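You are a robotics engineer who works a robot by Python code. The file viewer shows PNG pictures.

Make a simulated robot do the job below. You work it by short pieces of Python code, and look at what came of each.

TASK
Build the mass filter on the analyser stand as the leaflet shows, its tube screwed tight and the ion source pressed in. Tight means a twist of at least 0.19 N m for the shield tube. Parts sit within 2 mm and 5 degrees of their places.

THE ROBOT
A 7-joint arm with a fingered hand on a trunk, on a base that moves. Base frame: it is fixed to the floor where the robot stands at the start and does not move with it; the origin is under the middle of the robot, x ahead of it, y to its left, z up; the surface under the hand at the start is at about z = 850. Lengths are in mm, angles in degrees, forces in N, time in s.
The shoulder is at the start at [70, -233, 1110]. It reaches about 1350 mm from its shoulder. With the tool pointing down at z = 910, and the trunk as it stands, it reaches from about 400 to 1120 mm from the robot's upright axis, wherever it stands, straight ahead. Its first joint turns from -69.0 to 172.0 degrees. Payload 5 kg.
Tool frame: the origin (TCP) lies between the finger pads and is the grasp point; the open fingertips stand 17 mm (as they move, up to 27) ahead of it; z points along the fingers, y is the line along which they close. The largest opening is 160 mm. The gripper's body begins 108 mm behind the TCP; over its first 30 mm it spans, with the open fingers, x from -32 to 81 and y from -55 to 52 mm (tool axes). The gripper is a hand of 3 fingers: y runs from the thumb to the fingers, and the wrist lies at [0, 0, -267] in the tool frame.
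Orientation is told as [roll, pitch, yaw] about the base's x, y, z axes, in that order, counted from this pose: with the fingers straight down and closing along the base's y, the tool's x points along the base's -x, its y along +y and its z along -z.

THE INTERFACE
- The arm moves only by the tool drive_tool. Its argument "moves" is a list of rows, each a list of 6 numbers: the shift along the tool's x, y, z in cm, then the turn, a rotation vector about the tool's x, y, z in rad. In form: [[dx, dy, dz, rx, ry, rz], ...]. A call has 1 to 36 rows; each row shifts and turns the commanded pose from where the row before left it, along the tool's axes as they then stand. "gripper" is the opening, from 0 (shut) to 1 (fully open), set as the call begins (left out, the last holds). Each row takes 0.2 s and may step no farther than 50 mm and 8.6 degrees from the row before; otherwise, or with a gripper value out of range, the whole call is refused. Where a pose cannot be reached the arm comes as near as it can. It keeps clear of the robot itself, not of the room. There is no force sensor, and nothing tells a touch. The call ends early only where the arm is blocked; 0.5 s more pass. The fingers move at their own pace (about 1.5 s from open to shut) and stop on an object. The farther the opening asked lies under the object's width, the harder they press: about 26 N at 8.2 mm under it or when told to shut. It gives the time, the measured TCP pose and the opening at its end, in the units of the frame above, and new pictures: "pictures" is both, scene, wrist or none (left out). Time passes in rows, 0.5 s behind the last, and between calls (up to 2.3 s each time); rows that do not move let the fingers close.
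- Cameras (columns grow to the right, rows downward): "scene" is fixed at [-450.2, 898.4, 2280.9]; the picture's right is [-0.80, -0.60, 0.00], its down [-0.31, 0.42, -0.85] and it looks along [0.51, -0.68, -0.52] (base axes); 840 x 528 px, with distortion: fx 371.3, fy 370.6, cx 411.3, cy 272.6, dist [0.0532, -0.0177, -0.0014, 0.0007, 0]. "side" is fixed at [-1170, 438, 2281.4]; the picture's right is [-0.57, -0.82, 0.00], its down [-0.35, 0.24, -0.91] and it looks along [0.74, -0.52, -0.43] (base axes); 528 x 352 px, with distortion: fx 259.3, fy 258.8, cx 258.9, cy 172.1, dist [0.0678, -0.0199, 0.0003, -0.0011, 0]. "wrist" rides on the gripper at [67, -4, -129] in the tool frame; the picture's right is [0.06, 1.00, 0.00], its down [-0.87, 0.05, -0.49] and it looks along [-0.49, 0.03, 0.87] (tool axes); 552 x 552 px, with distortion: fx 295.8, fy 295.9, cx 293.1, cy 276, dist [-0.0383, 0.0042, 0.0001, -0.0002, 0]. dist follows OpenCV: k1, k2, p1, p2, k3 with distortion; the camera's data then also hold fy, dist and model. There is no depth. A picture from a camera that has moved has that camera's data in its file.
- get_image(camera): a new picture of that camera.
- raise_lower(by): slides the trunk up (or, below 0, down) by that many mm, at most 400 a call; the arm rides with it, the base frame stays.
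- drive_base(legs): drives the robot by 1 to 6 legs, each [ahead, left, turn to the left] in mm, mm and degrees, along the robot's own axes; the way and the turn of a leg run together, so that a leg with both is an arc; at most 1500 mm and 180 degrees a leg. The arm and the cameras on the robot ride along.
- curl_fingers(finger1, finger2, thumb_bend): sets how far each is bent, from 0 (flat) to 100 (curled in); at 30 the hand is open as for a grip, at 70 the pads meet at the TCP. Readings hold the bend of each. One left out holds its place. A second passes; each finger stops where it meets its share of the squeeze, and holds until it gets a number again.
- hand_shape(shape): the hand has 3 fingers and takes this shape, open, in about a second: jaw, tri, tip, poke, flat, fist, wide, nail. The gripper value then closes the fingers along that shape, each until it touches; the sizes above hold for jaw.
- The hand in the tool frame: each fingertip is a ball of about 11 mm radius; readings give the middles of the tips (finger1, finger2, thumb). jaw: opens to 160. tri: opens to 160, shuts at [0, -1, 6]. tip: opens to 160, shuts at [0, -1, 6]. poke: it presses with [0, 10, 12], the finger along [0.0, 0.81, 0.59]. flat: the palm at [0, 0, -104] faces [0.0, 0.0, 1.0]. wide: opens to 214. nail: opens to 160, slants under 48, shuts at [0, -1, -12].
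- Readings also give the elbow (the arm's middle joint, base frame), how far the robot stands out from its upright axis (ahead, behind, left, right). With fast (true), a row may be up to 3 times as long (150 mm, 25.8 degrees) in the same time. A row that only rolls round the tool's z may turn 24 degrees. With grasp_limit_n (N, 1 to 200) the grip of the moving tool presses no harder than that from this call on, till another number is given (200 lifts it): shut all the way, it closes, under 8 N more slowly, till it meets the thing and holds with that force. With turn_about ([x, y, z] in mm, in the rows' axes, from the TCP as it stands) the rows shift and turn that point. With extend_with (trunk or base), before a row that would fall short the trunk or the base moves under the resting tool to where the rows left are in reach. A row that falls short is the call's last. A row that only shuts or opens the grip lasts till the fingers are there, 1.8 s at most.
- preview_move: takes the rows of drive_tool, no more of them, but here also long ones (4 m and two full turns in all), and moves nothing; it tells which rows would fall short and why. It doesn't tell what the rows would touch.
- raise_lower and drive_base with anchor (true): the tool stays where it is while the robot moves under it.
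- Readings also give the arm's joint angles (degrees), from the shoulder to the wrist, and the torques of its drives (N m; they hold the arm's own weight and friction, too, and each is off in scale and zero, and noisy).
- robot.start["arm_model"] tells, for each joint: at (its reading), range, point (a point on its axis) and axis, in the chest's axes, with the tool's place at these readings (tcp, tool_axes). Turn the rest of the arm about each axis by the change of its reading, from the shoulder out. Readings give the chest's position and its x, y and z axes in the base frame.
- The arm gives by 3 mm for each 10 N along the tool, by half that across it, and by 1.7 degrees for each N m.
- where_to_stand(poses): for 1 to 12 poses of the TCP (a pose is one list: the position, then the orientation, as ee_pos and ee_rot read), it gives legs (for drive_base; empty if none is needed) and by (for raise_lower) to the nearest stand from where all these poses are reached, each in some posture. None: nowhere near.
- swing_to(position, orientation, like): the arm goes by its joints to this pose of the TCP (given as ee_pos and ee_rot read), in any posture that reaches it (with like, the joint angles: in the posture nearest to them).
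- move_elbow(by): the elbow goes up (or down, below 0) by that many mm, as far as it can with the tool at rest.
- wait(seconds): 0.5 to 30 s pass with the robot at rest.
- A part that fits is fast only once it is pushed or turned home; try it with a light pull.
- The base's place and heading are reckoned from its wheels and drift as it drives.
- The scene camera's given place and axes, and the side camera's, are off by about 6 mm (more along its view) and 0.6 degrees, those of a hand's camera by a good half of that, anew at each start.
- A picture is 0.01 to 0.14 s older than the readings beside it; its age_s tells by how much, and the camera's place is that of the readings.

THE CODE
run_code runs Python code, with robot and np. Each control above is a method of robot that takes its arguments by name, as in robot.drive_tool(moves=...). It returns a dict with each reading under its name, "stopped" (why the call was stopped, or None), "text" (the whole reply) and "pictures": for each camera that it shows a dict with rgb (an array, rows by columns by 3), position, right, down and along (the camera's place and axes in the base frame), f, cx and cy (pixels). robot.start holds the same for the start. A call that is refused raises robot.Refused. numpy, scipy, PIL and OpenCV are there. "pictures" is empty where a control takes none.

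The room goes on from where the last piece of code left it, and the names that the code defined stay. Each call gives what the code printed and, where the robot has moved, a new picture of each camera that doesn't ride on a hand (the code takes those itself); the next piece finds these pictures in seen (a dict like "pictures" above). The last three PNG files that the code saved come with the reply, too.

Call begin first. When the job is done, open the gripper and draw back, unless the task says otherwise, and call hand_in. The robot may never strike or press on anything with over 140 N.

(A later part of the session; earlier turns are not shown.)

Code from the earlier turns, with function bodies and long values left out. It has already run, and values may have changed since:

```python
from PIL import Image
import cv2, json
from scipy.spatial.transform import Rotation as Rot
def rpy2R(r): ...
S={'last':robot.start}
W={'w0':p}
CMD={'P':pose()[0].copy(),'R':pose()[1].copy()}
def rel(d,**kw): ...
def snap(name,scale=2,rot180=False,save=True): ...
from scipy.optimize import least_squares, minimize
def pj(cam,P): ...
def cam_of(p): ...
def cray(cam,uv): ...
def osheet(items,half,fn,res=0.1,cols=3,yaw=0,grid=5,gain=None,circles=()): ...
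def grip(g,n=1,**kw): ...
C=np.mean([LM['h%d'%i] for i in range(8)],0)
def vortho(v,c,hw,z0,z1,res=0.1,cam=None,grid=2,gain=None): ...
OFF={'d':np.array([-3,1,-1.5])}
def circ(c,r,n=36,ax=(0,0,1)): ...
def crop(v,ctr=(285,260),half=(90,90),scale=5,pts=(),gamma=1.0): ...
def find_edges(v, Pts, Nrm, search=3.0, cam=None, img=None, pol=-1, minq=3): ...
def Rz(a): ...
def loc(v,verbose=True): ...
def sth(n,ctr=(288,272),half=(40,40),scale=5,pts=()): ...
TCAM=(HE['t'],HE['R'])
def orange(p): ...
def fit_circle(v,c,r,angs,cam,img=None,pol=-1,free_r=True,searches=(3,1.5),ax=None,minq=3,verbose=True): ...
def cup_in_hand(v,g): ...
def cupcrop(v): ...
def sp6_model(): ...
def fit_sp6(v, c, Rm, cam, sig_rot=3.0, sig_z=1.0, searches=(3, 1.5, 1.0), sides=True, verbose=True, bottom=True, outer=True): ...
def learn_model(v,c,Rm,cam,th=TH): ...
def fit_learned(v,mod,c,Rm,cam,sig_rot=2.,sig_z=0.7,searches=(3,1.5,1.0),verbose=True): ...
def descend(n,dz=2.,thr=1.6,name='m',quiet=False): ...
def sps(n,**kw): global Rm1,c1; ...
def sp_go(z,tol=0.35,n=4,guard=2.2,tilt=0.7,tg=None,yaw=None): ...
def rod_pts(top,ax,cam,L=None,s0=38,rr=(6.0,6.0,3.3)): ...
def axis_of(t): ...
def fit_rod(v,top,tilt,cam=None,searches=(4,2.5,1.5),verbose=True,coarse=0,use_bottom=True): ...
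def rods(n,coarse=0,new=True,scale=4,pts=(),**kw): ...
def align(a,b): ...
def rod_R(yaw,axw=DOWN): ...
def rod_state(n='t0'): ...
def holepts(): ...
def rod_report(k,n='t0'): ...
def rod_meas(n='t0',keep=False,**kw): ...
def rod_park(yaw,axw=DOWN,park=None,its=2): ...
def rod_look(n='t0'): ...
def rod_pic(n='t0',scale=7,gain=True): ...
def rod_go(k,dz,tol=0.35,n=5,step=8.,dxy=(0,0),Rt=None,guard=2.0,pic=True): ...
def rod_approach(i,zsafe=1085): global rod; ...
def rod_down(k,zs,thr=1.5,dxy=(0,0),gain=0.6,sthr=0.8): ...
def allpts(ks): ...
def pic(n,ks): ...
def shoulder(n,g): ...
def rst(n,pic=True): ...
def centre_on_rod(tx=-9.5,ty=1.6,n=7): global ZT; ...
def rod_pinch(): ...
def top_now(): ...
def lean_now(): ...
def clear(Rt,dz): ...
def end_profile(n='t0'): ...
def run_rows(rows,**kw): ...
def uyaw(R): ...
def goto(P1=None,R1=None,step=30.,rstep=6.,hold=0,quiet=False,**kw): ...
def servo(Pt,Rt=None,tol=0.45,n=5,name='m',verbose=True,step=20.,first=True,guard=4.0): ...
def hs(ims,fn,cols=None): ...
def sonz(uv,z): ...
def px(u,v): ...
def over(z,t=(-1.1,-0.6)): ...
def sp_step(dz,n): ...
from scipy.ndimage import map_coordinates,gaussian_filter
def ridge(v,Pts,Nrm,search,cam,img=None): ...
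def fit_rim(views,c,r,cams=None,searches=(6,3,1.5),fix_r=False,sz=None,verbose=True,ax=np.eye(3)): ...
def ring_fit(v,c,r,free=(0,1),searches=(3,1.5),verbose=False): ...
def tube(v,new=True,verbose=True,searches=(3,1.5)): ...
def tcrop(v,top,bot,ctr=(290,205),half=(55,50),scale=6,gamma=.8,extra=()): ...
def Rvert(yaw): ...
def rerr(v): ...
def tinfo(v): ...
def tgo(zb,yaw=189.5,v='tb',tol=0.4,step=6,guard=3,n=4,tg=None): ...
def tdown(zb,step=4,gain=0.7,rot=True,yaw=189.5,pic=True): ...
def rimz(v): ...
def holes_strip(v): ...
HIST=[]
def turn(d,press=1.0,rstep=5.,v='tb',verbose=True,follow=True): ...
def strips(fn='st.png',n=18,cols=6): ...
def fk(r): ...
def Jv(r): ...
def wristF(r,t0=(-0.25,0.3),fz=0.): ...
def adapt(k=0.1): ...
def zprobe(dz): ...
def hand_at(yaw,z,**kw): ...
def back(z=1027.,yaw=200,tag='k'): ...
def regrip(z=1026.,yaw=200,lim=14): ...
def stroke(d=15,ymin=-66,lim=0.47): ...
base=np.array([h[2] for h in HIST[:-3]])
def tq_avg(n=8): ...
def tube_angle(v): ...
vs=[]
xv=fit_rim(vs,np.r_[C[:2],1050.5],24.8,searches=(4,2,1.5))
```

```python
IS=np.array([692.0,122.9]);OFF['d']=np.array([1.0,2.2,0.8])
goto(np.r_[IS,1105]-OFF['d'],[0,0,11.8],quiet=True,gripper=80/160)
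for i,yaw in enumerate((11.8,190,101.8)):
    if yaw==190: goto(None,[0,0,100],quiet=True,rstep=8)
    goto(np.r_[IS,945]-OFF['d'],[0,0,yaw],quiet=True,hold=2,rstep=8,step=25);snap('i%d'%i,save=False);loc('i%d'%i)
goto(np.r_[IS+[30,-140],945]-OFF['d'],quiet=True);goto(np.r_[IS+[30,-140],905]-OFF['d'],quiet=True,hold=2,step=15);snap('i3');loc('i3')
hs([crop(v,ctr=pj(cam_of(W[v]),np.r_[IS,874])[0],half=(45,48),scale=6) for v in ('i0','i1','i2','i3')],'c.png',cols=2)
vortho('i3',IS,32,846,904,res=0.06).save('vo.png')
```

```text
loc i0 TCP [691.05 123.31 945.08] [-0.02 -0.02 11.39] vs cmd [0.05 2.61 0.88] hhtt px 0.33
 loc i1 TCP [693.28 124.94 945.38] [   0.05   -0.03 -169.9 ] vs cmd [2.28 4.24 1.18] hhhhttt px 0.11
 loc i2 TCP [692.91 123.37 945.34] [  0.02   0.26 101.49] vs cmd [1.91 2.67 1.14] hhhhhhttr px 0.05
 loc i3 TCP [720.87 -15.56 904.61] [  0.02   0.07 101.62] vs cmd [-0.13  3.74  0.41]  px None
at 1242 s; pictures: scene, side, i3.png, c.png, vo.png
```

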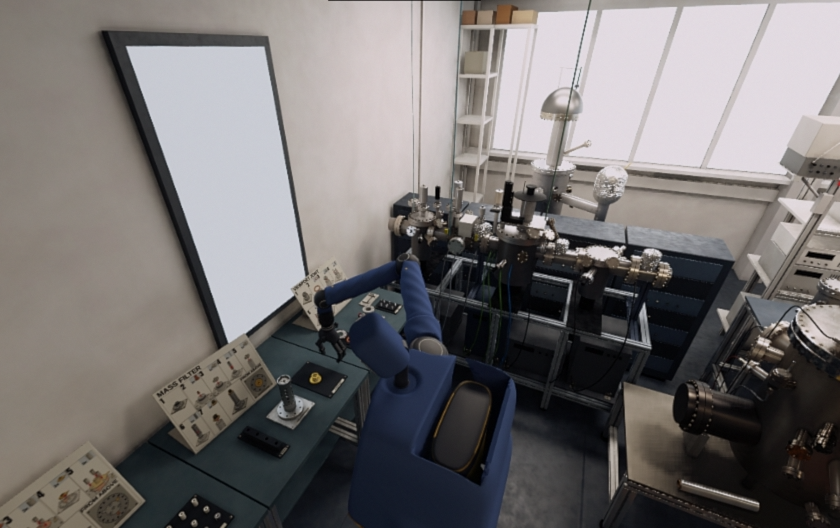

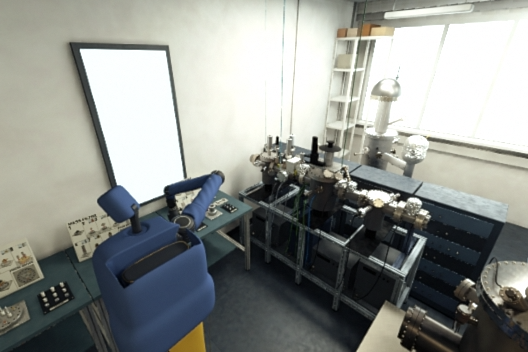

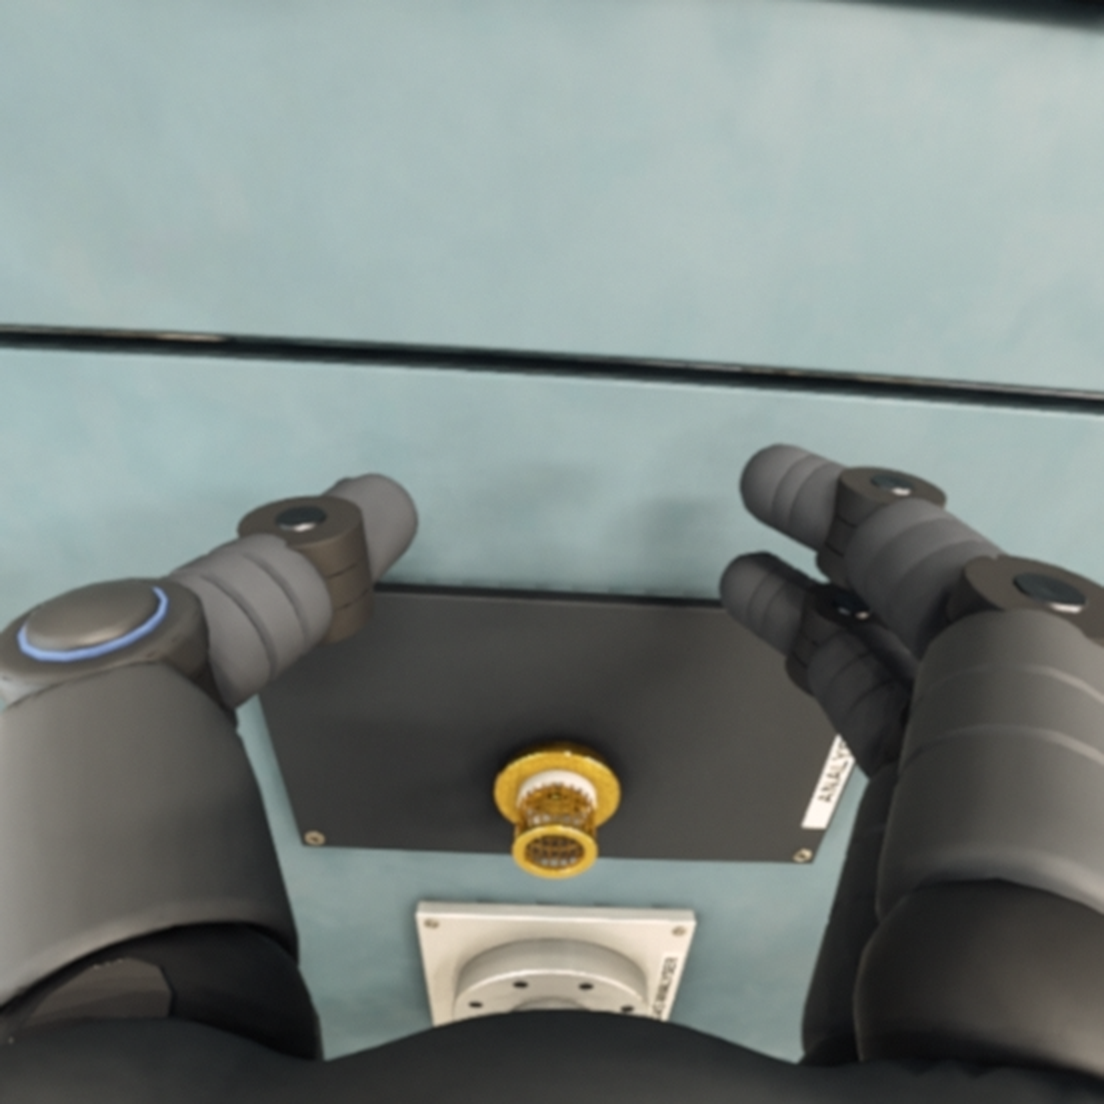

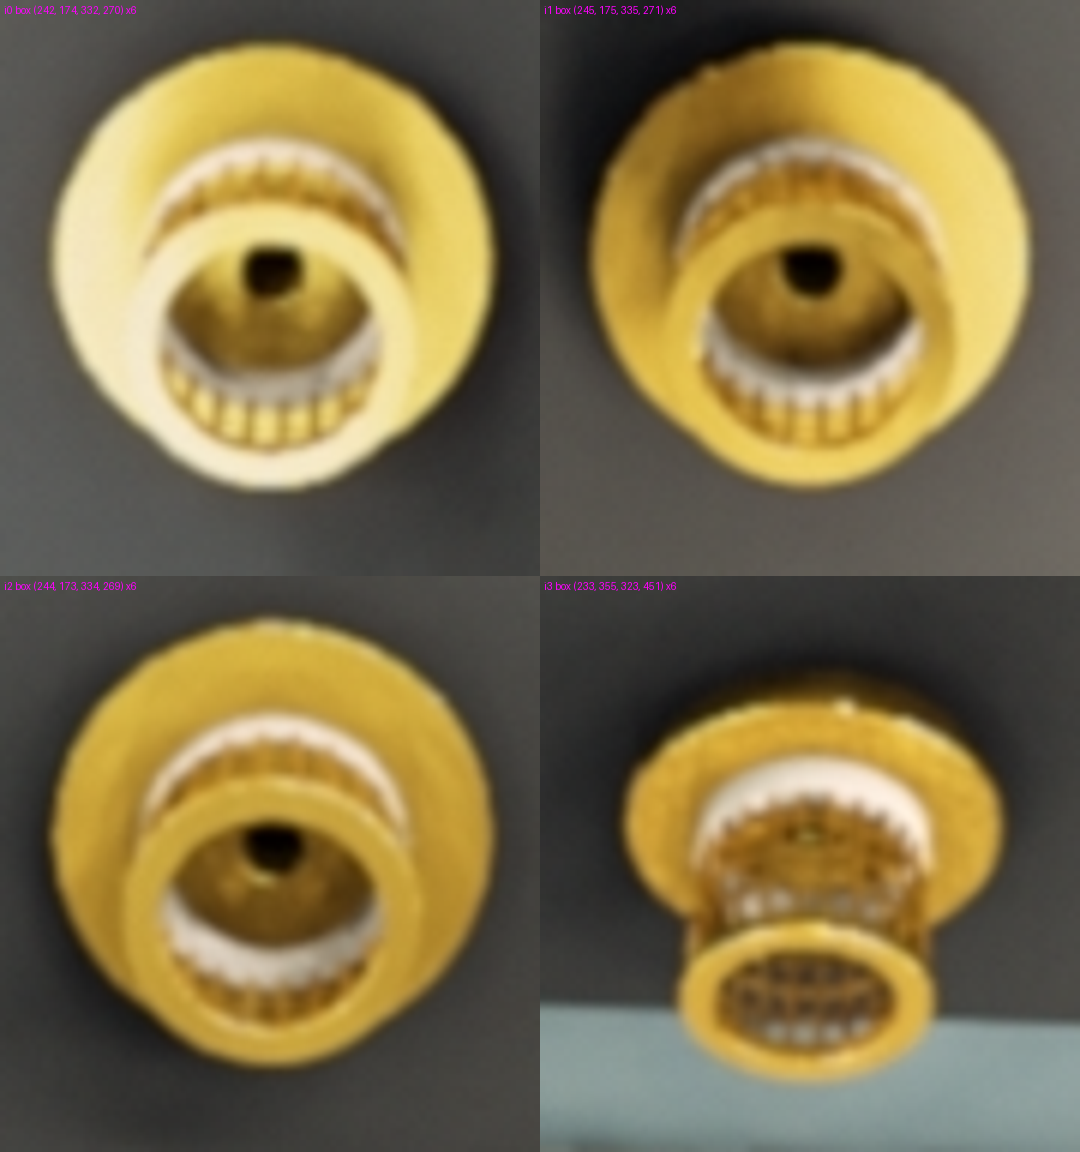

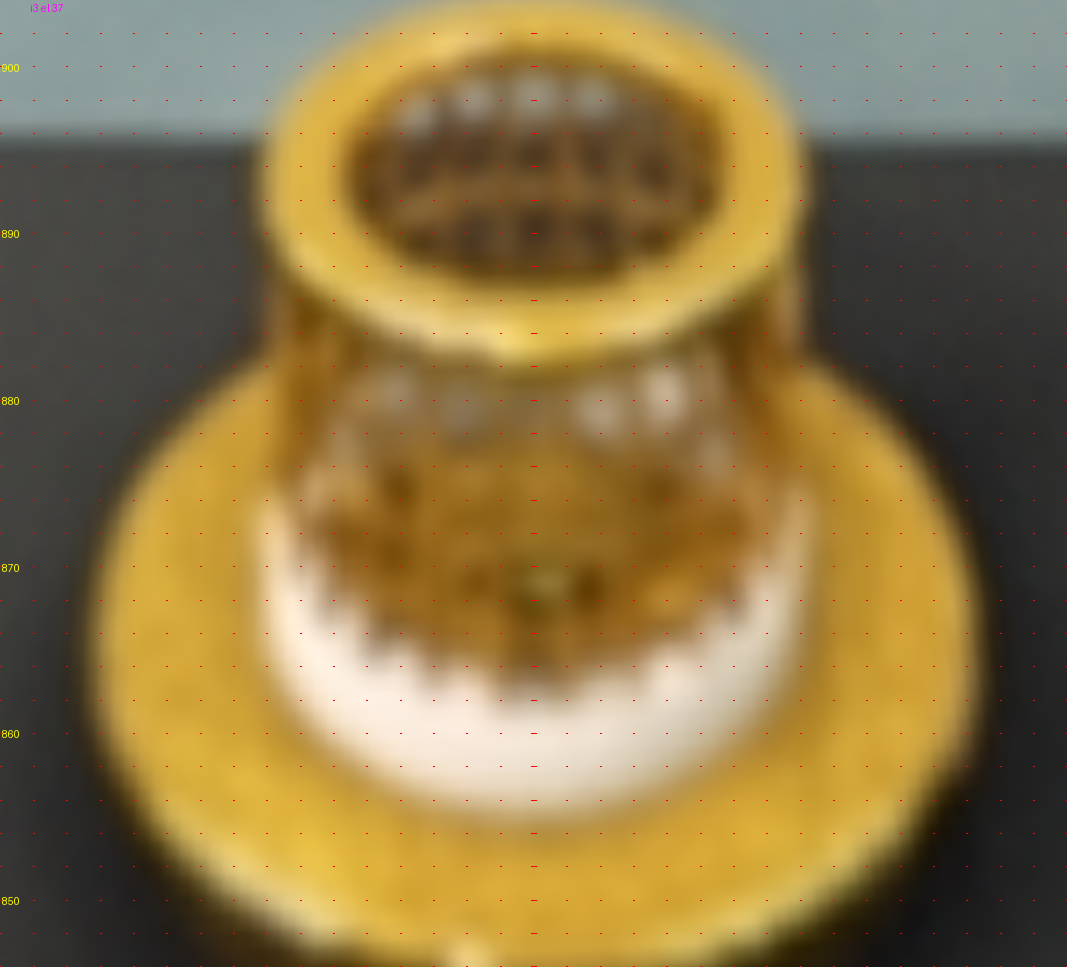

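```python
def yel(v):
    a=W[v]['rgb'].astype(float);return (a[...,0]+a[...,1])/2
def edges_c(v,c,r,angs,cam,s,pol=-1,ax=np.eye(3)):
    th=np.radians(angs);N=np.c_[np.cos(th),np.sin(th),0*th]@ax.T
    return N,find_edges(v,c+r*N,N,s,cam,yel(v),pol,5)
def fit3(views,c,r,sel,pol=-1,searches=(4,2,1.2)):
    x=np.r_[c,r].astype(float)
    for s in searches:
        E=[]
        for v in views:
            cam=cam_of(W[v]);d=cam[0]-x[:3];a0=np.degrees(np.arctan2(d[1],d[0]));E.append((cam,)+edges_c(v,x[:3],x[3],a0+sel,cam,s,pol))
        o=least_squares(lambda x:np.concatenate([((pj(cam,x[:3]+x[3]*N)-q)*n).sum(1)[ok]/.15 for cam,N,(q,n,ok,b) in E]),x,loss='cauchy');x=o.x
    print('circle',x,len(o.fun),np.round(np.median(np.abs(o.fun))*.15,2));return x
V=['i1','i2','y4','y6','u4']
xd=fit3(V,np.r_[IS,865.5],26,np.r_[np.arange(-125,-55,4),np.arange(55,125,4)])
xd2=fit3(V,np.r_[IS,864],26,np.arange(-60,61,4))
xt=fit3(['i1','i2','y4','y6','y3'],np.r_[IS,893],16.2,np.arange(140,221,4))
hs([crop(v,ctr=pj(cam_of(W[v]),np.r_[IS,874])[0],half=(52,56),scale=5,gamma=.6,pts=[circ(xd[:3],xd[3],72),circ(np.r_[xd[:2],893.2],16.2,48),circ(np.r_[xd[:2],893.2],11.7,48),circ(np.r_[xd[:2],856.1],22.5,72)]) for v in ('i1','i2','y6','i3')],'c.png',cols=2)
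```

```text
circle [691.89 123.15 866.18  26.38] 180 0.25
circle [691.92 123.23 865.74  26.45] 154 0.19
circle [691.84 123.39 892.64  16.02] 105 0.12
at 1242 s; pictures: c.png
```

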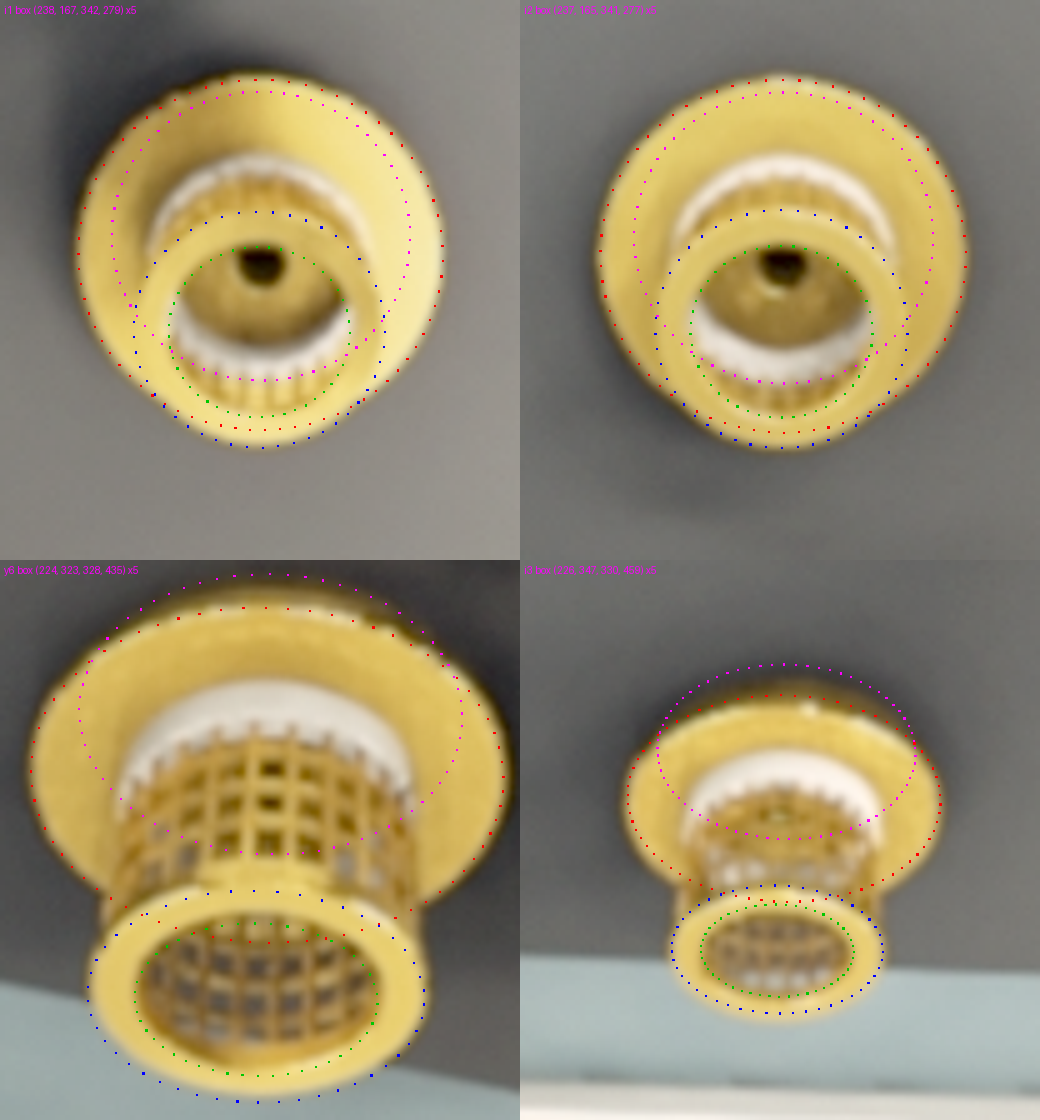

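```python
IS=np.array([691.9,123.2]);Ri=rpy2R([0,0,101.8]);ic=np.array([-0.3,3.2,0]);OFF['d']=np.array([1.7,2.7,1.0])
goto(CMD['P']+[0,0,40],quiet=True,step=15)
goto(np.r_[IS,945]-Ri@ic-OFF['d'],[0,0,102.0],quiet=True,gripper=52/160,hold=2)
servo(np.r_[IS,915]-Ri@ic,step=10,name='j0')
P,R=servo(np.r_[IS,889]-Ri@ic,step=6,name='j1',tol=0.4)
IO={'d':R.T@(np.r_[IS,866.2]-P),'t':R.T@(np.r_[IS,892.7]-P)};print(IO,S['last']['fingertips'])
Image.fromarray(W['j1']['rgb']).resize((1104,1104),Image.LANCZOS).save('j1.png')
def icrop(v,d=None,t=None,extra=(),half=(70,70),scale=4,ctr=(292,255)):
    P,R=W[v]['tcp'];d=IO['d'] if d is None else d;t=IO['t'] if t is None else t;ax=t-d
    return crop(v,ctr=ctr,half=half,scale=scale,gamma=.85,pts=[P+circ(d,26.4,72,ax)@R.T,P+circ(t,16.05,48,ax)@R.T,P+circ(t,11.7,48,ax)@R.T]+list(extra))
ims=[icrop('j1')]
grip(0.0,n=8,grasp_limit_n=10);snap('j2');loc('j2');print(S['last']['width'],S['last']['fingertips']);ims.append(icrop('j2'))
hs(ims,'c.png')
```

```text
servo j0 1 err [0.28 0.16 0.26] rpy [ -0.02   0.19 101.66] off [0.51 2.61 1.82] hhhhhhtr
servo j1 4 err [-0.12 -0.19 -0.54] rpy [ -0.04   0.19 101.6 ] off [2.14 2.48 1.27] hhhhhh
{'d': array([-0.53,  3.06, 22.26]), 't': array([-0.44,  3.04, -4.24])} [[14.8, 35.9, 6.8], [-15.3, 37.5, 7.5], [-0.1, -37.0, 5.0]]
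 loc j2 TCP [694.27 123.67 887.96] [ -0.01   0.19 101.62] vs cmd [1.44 2.79 0.76] hhhhhh px 0.05
22.6 [[15.2, 21.9, 5.6], [-14.4, 21.9, 5.4], [-0.3, -21.8, 4.7]]
at 1253 s; pictures: scene, side, j1.png, j2.png, c.png
```

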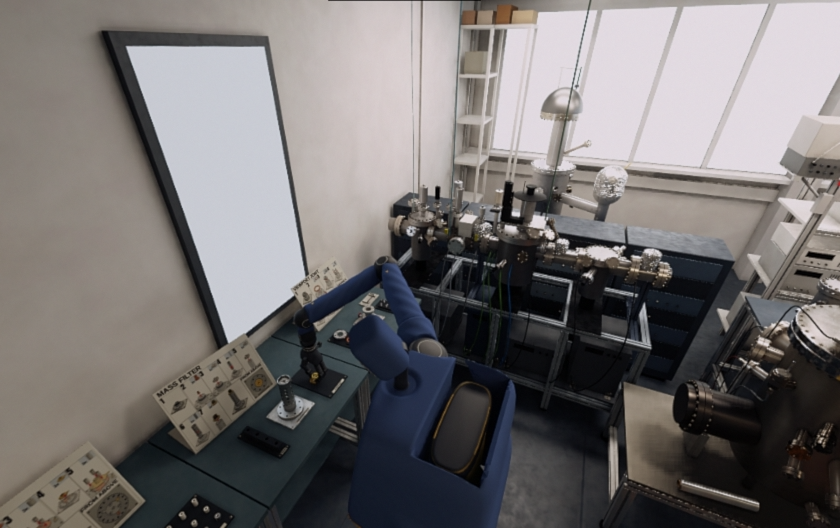

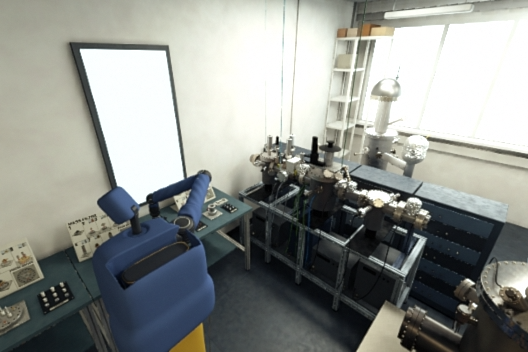

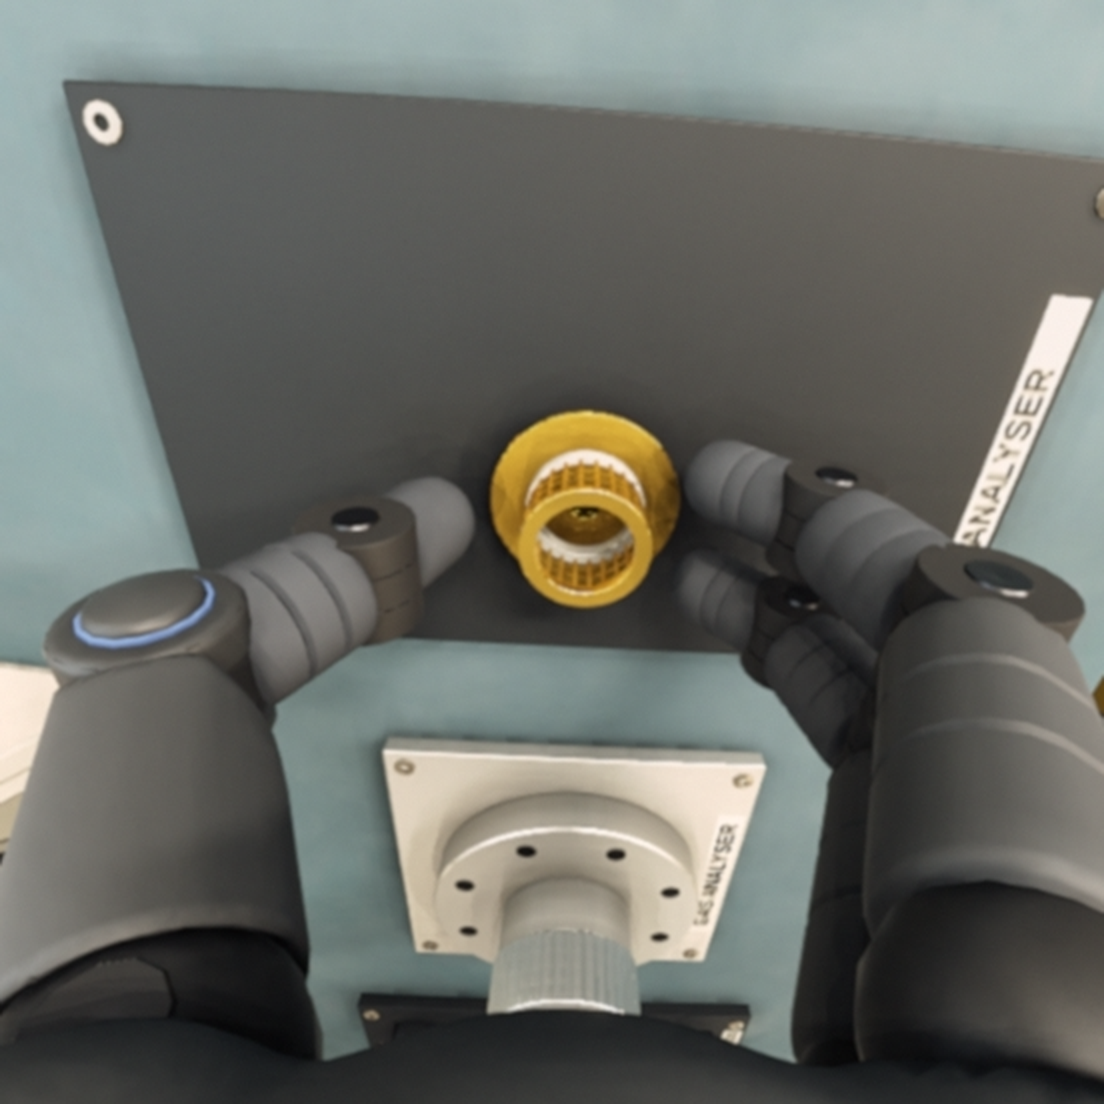

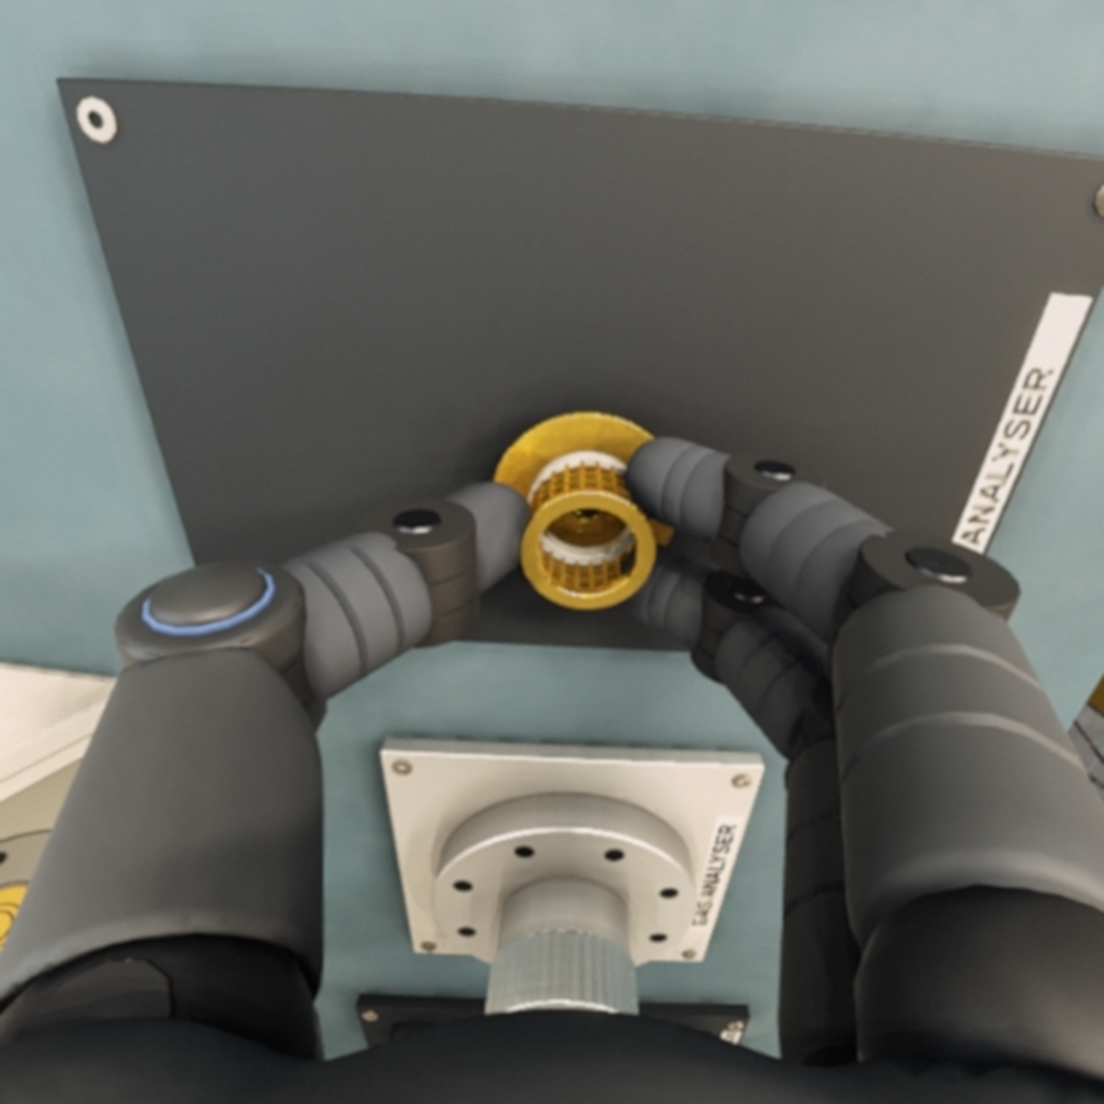

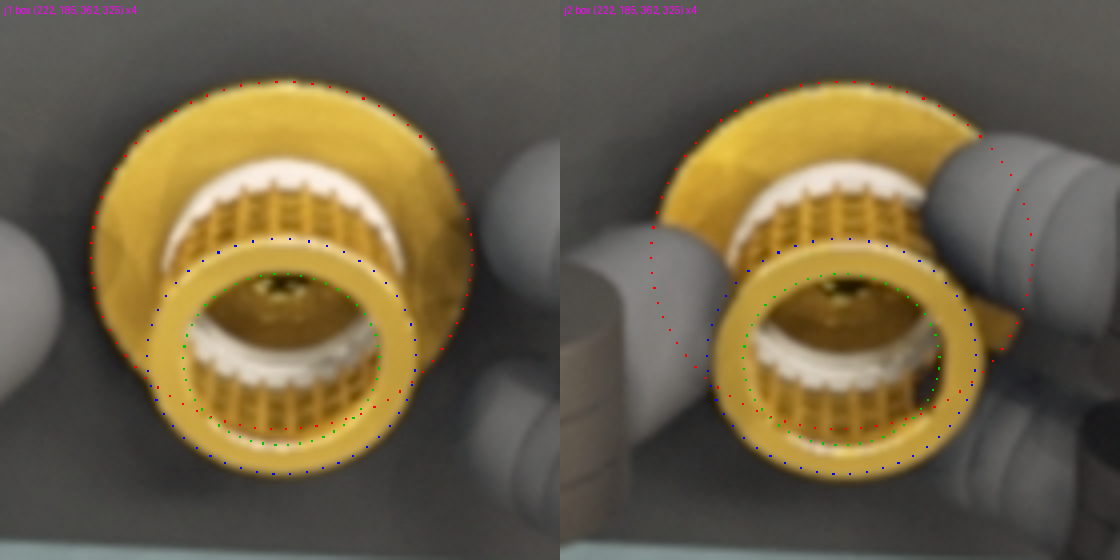

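```python
def yelw(v):
    a=W[v]['rgb'].astype(float);return a[...,0]-a[...,2]
HI=26.5
ad=np.radians(np.arange(-76,37,4));at=np.radians(np.r_[np.arange(-180,-60,5),np.arange(55,180,5)])
Nd=np.c_[np.cos(ad),np.sin(ad),0*ad];Nt=np.c_[np.cos(at),np.sin(at),0*at]
MI=np.vstack([26.4*Nd,16.05*Nt+[0,0,-HI]]);NI=np.vstack([Nd,Nt])
def ion_fit(v,d,Rm,M=None,searches=(3,1.5,1.2),sz=1.5,cam=None):
    M=MI if M is None else M;x=np.zeros(5);cam=cam or TCAM
    ps=lambda x:(d+x[:3],Rot.from_rotvec(np.radians(np.r_[x[3:],0])).as_matrix()@Rm)
    def pts(x): c,R=ps(x);return M@R.T+c
    for s in searches:
        q,n,ok,b=find_edges(v,pts(x),NI@ps(x)[1].T,s,cam,yelw(v),-1,5)
        o=least_squares(lambda x:np.r_[np.arcsinh(((pj(cam,pts(x))-q)*n).sum(1)[ok]/.2),x[2]/sz*2,x[3:]/2.],x);x=o.x
    return ps(x)+(ok.sum(),np.median(np.abs(o.fun[:-3]))*.2)
P,R=W['j1']['tcp'];ax=IO['d']-IO['t'];ax/=np.linalg.norm(ax);Ri0=Rot.from_rotvec(np.cross([0,0,1.],ax)).as_matrix()
print(ion_fit('j1',IO['d'],Ri0))
# learn the edge model on j1, where the pose is known
q,n,ok,b=find_edges('j1',MI@Ri0.T+IO['d'],NI@Ri0.T,1.5,TCAM,yelw('j1'),-1,5)
dd=cray(TCAM,q)@Ri0;o=Ri0.T@(TCAM[0]-IO['d']);Q=o+dd*((MI[:,2]-o[2])/dd[:,2])[:,None]
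good=ok&(np.linalg.norm(Q-MI,axis=1)<0.7);print(good.sum(),len(good));MI2=np.where(good[:,None],Q,MI)
IO['R']=Ri0
def ion(v,new=True,pic=True):
    if new:snap(v,save=False);loc(v,False)
    P,R=W[v]['tcp'];d,Rm,n,px=ion_fit(v,IO['d'],IO['R'],MI2);IO.update(d=d,R=Rm,t=d-HI*Rm[:,2]);a=R@Rm[:,2]
    IO['D']=P+R@d;IO['B']=IO['D']+10.2*a
    print(v,'tool d',d,'tilt',np.degrees(Rm[:2,2]),'| disc',IO['D']-[C[0],C[1],0],'plug',IO['B']-[C[0],C[1],0],'wtilt',np.degrees(a[:2]),'n',n,'px %.2f'%px,'w',S['last']['width'],'lag',P-CMD['P']-OFF['d'])
    if pic:ims.append(icrop(v,scale=3))
    return P,R
ims=[];ion('j1',False);ion('j2',False)
rel([0,0,10],step=4,quiet=True,hold=2);ion('j3');hs(ims,'c.png')
```

```text
(array([-0.65,  3.25, 21.93]), array([[ 1.  ,  0.  , -0.02],
       [ 0.  ,  1.  ,  0.  ],
       [ 0.02, -0.  ,  1.  ]]), np.int64(76), np.float64(0.07882514963288008))
76 78
j1 tool d [-0.53  3.06 22.26] tilt [-0.19  0.04] | disc [  41.77 -183.94  866.2 ] plug [  41.77 -183.94  856.  ] wtilt [ 0. -0.] n 76 px 0.00 w 22.6 lag [ 0.03 -0.17 -0.12]
j2 tool d [-0.66  3.4  21.79] tilt [ 0.31 -0.46] | disc [  40.7  -183.58  866.17] plug [  40.8  -183.65  855.97] wtilt [ 0.57 -0.4 ] n 78 px 0.14 w 22.6 lag [-0.68  0.14 -0.63]
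j3 tool d [-0.48  3.29 21.58] tilt [ 0.05 -1.04] | disc [  41.33 -183.88  876.52] plug [  41.53 -183.89  866.32] wtilt [ 1.09 -0.06] n 78 px 0.12 w 22.7 lag [-0.18  0.   -0.49]
at 1254 s; pictures: scene, side, c.png
```

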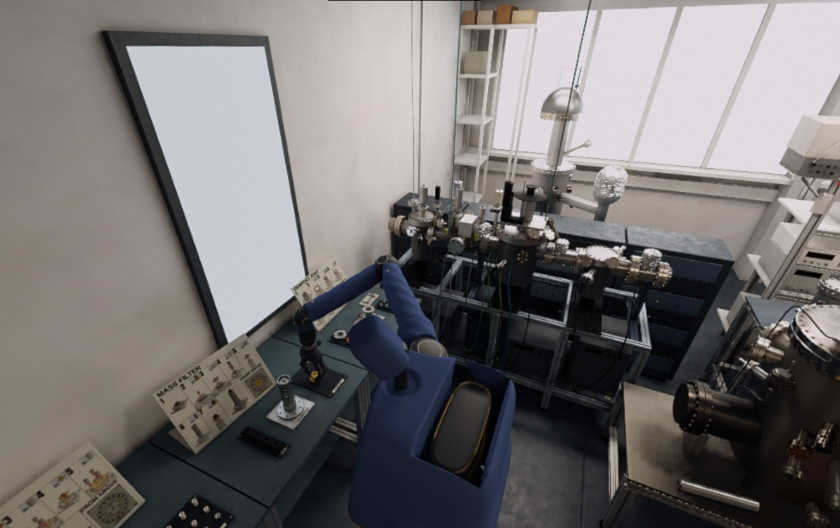

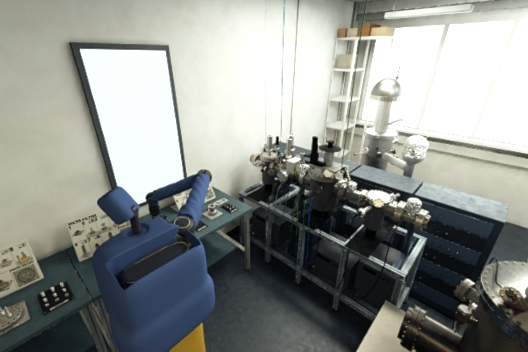

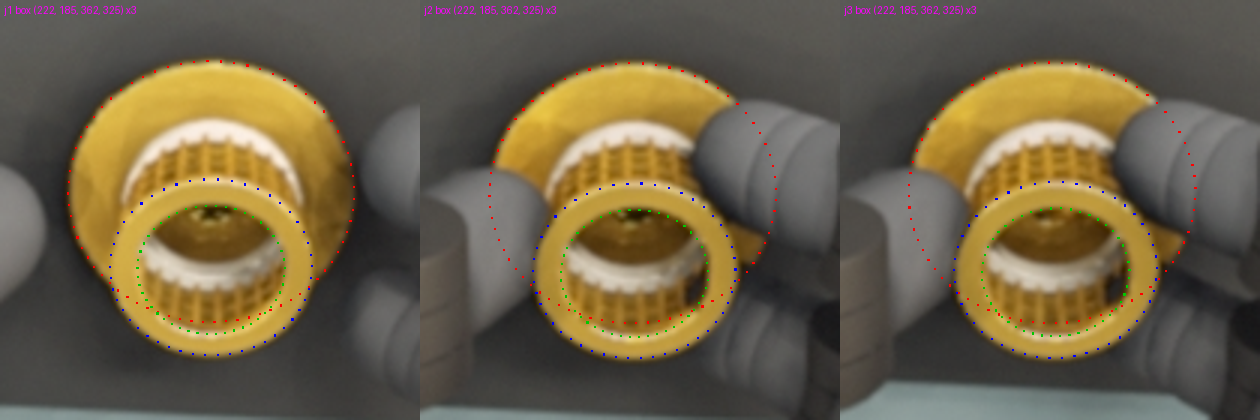

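```python
ims=[]
rel([0,0,40],step=8,quiet=True,hold=1);ion('j4')
goto(np.r_[CMD['P'][:2],1108],step=10,quiet=True,hold=1);ion('j5')
TT=np.array([650.2,306.95]);OFF['d']=np.array([2.0,3.0,1.4])
goto(np.r_[TT,1108]-Ri@(IO['d']*[1,1,0])-OFF['d'],step=10,quiet=True,hold=2);ion('j6')
hs(ims,'c.png');Image.fromarray(W['j6']['rgb']).resize((1104,1104),Image.LANCZOS).save('j6.png')
```

```text
j4 tool d [-0.72  3.12 22.19] tilt [-0.2  -1.89] | disc [  41.16 -184.62  916.69] plug [  41.5  -184.54  906.5 ] wtilt [1.92 0.43] n 78 px 0.13 w 22.7 lag [-0.5  -1.03  0.3 ]
j5 tool d [-0.87  3.29 22.97] tilt [0.02 0.41] | disc [  40.5  -183.54 1085.91] plug [  40.44 -183.58 1075.71] wtilt [-0.37 -0.17] n 78 px 0.19 w 21.3 lag [-0.93 -0.1  -0.51]
j6 tool d [-1.78  2.95 22.52] tilt [-2.25 -1.55] | disc [  -0.55    0.42 1085.11] plug [  -0.34    0.85 1074.92] wtilt [1.16 2.46] n 77 px 0.17 w 22.4 lag [-0.8  -0.34 -0.37]
at 1264 s; pictures: scene, side, c.png, j6.png
```

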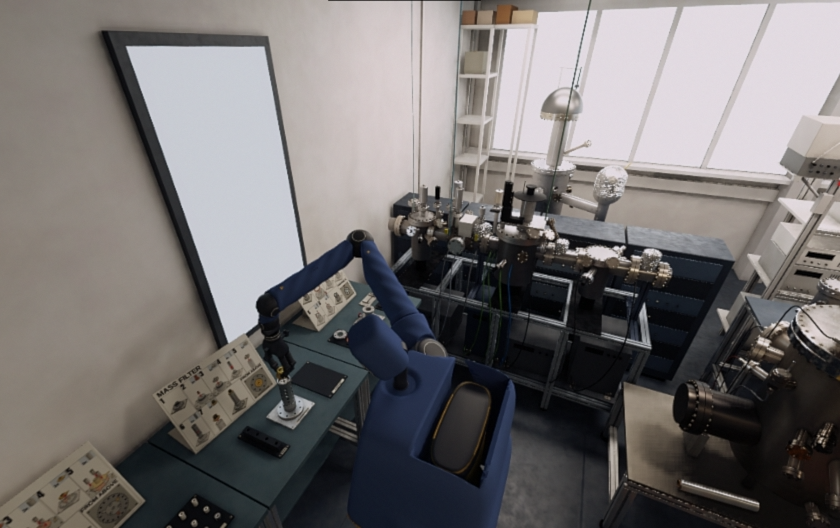

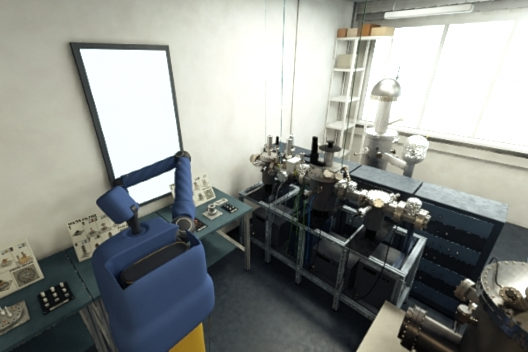

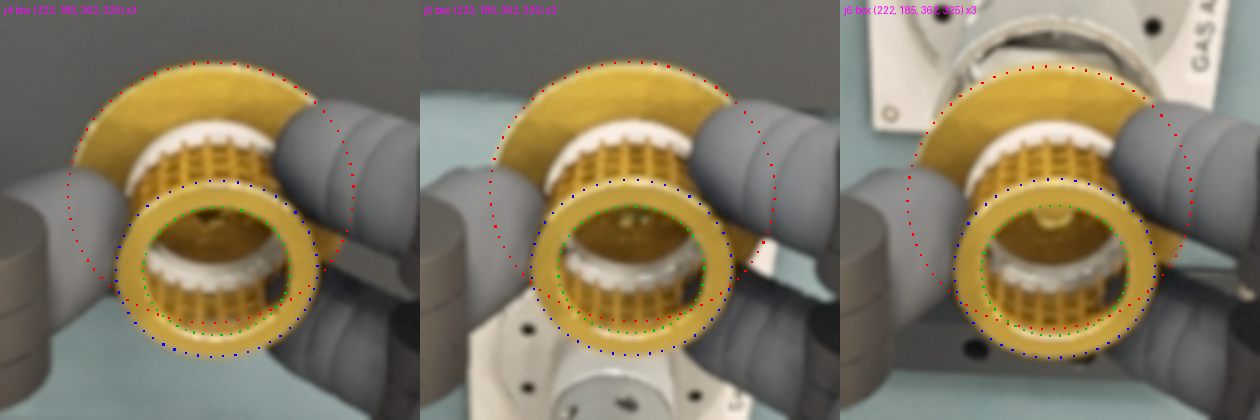

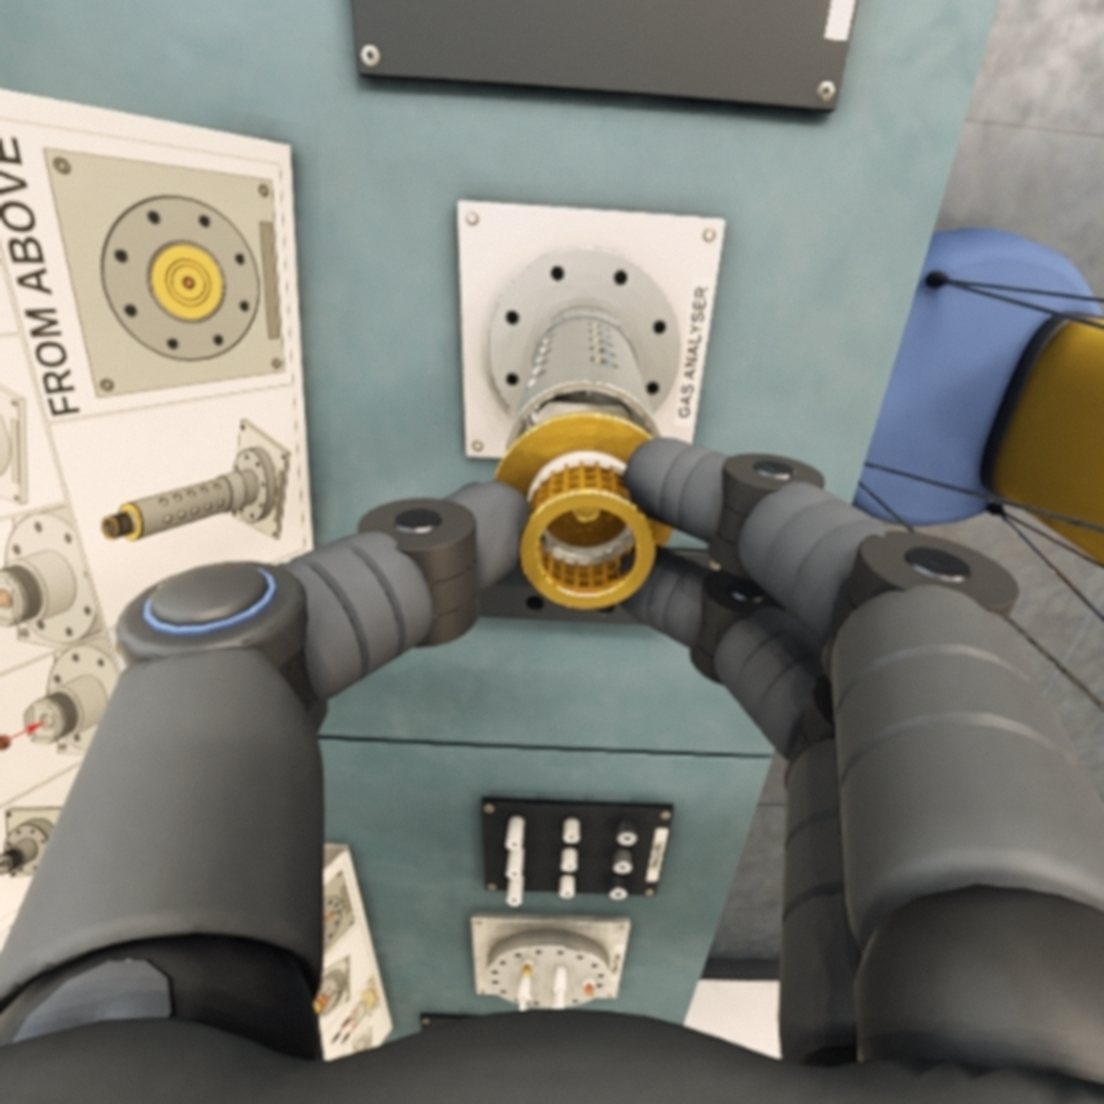

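```python
def shift(v,ref,box):
    x0,y0,x1,y1=box;a=W[ref]['rgb'].astype(np.float32)[...,2];b=W[v]['rgb'].astype(np.float32)[...,2]
    wm=np.array([[1,0,x0],[0,1,y0]],np.float32)
    try: cc,wm=cv2.findTransformECC(a[y0:y1,x0:x1].copy(),b,wm,cv2.MOTION_TRANSLATION,(3,60,1e-4),None,1)
    except Exception: return np.array([np.nan]*2)
    return wm[:,2]-[x0,y0]
d0=np.array([-0.55,3.3,22.0]);a0=np.array([0,-0.012,1.]);Ri1=Rot.from_rotvec(np.cross([0,0,1.],a0)).as_matrix();pl0=d0+10.2*a0
IO.update(d=d0,t=d0-HI*a0,R=Ri1)
def iinfo(v,new=True,pic=True):
    if new:snap(v,save=False);loc(v,False)
    P,R=W[v]['tcp'];lag=P-CMD['P']-OFF['d']
    print('plug',P+R@pl0-[TT[0],TT[1],0],'lag',lag,'px shift',shift(v,'j3',(270,220,310,240)),shift(v,'j3',(274,266,310,286)),'w',S['last']['width'],'F',wristF(S['last']),'tq',S['last']['joint torques'][:4])
    if pic:ims.append(icrop(v,scale=3,extra=[circ(np.r_[TT,1050.3],26.2,72)]))
    return lag
for v in ('j2','j4','j5','j6'):iinfo(v,False,False)
ims=[];Rt=Rot.from_rotvec(0.6*np.cross(Ri@a0,[0,0,-1.])).as_matrix()@Ri;Rc_=Rz(0.2)@Rt
for z in (1060,1054):
    servo(np.r_[TT,z]-Rt@pl0,Rc_,step=4,name='ji',tol=0.35);iinfo('ji',False)
def istep(dz,corr=0.6):
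    P,R=W['ji']['tcp'];e=TT-(P+R@pl0)[:2];rel(np.r_[np.clip(corr*e,-.4,.4),-dz],quiet=True,hold=2);return iinfo('ji')
for i in range(7):
    if istep(1.3)[2]>1.2:print('contact');break
hs(ims[-8:],'c.png',cols=4)
```

```text
plug [  40.88 -183.49  855.76] lag [  40.67 -183.1  -220.04] px shift [0.06 0.24] [0.2  0.43] w 22.4 F [0.21 0.6 ] tq [29.85, -10.53, 21.75, -3.17]
plug [  41.09 -184.63  906.68] lag [  40.85 -184.26 -169.11] px shift [-0.04  0.  ] [-0.02 -0.02] w 22.4 F [0.21 0.6 ] tq [29.85, -10.53, 21.75, -3.17]
plug [  40.61 -183.65 1076.68] lag [  40.42 -183.33    0.88] px shift [-0.85 -0.19] [-0.88 -0.08] w 22.4 F [0.21 0.6 ] tq [29.85, -10.53, 21.75, -3.17]
plug [  -0.58   -0.65 1075.42] lag [-0.8  -0.34 -0.37] px shift [-0.29 -0.01] [-0.38  0.24] w 22.4 F [0.21 0.6 ] tq [29.85, -10.53, 21.75, -3.17]
servo ji 1 err [-0.33  0.1   0.06] rpy [  0.35   0.24 101.62] off [2.15 4.03 1.16] hhhhhhtt
plug [  -0.27   -0.02 1060.05] lag [-0.05  0.35 -0.06] px shift [-0.29 -0.02] [-0.4   0.26] w 22.4 F [-0.3  -0.05] tq [29.22, -10.78, 20.97, -3.55]
servo ji 1 err [ 0.28 -0.01 -0.27] rpy [  0.43   0.32 101.6 ] off [2.12 3.9  1.39] hhhhhhtt
plug [   0.31   -0.18 1053.73] lag [ 0.06  0.07 -0.02] px shift [-0.29 -0.01] [-0.34  0.26] w 22.4 F [-0.15 -0.11] tq [29.9, -10.77, 21.65, -3.13]
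plug [   0.63   -0.63 1051.93] lag [ 0.6  -0.49 -0.52] px shift [-0.29 -0.01] [-0.43  0.26] w 22.4 F [-0.37  0.24] tq [29.12, -10.25, 21.0, -3.52]
plug [   0.26    0.16 1050.99] lag [ 0.62 -0.07 -0.17] px shift [-0.3  -0.01] [-0.44  0.27] w 22.4 F [-0.54  0.54] tq [29.84, -11.23, 21.92, -3.23]
plug [  -0.44    0.33 1049.47] lag [ 0.06  0.21 -0.39] px shift [-0.28 -0.01] [-0.48  0.47] w 22.4 F [0.13 0.54] tq [29.96, -10.55, 21.25, -2.9]
plug [   0.3     0.11 1047.68] lag [ 0.54  0.17 -0.88] px shift [0.14 0.06] [-0.21  0.48] w 22.8 F [-0.14  0.35] tq [30.0, -10.54, 21.99, -2.87]
plug [   0.28   -0.48 1047.18] lag [ 0.7  -0.36 -0.08] px shift [0.13 0.17] [-0.21  0.61] w 22.8 F [ 0.48 -0.25] tq [30.05, -9.28, 21.97, -3.26]
plug [  -0.32   -0.43 1045.37] lag [ 0.26 -0.59 -0.59] px shift [-0.46  0.09] [-0.53  0.59] w 23.0 F [-0.29  0.24] tq [29.45, -10.83, 21.92, -2.74]
plug [  -0.14   -0.43 1044.43] lag [ 0.24 -0.86 -0.22] px shift [-0.44  0.08] [-0.46  0.57] w 23.0 F [-0.42 -0.33] tq [29.8, -9.68, 21.38, -2.51]
at 1272 s; pictures: scene, side, c.png
```

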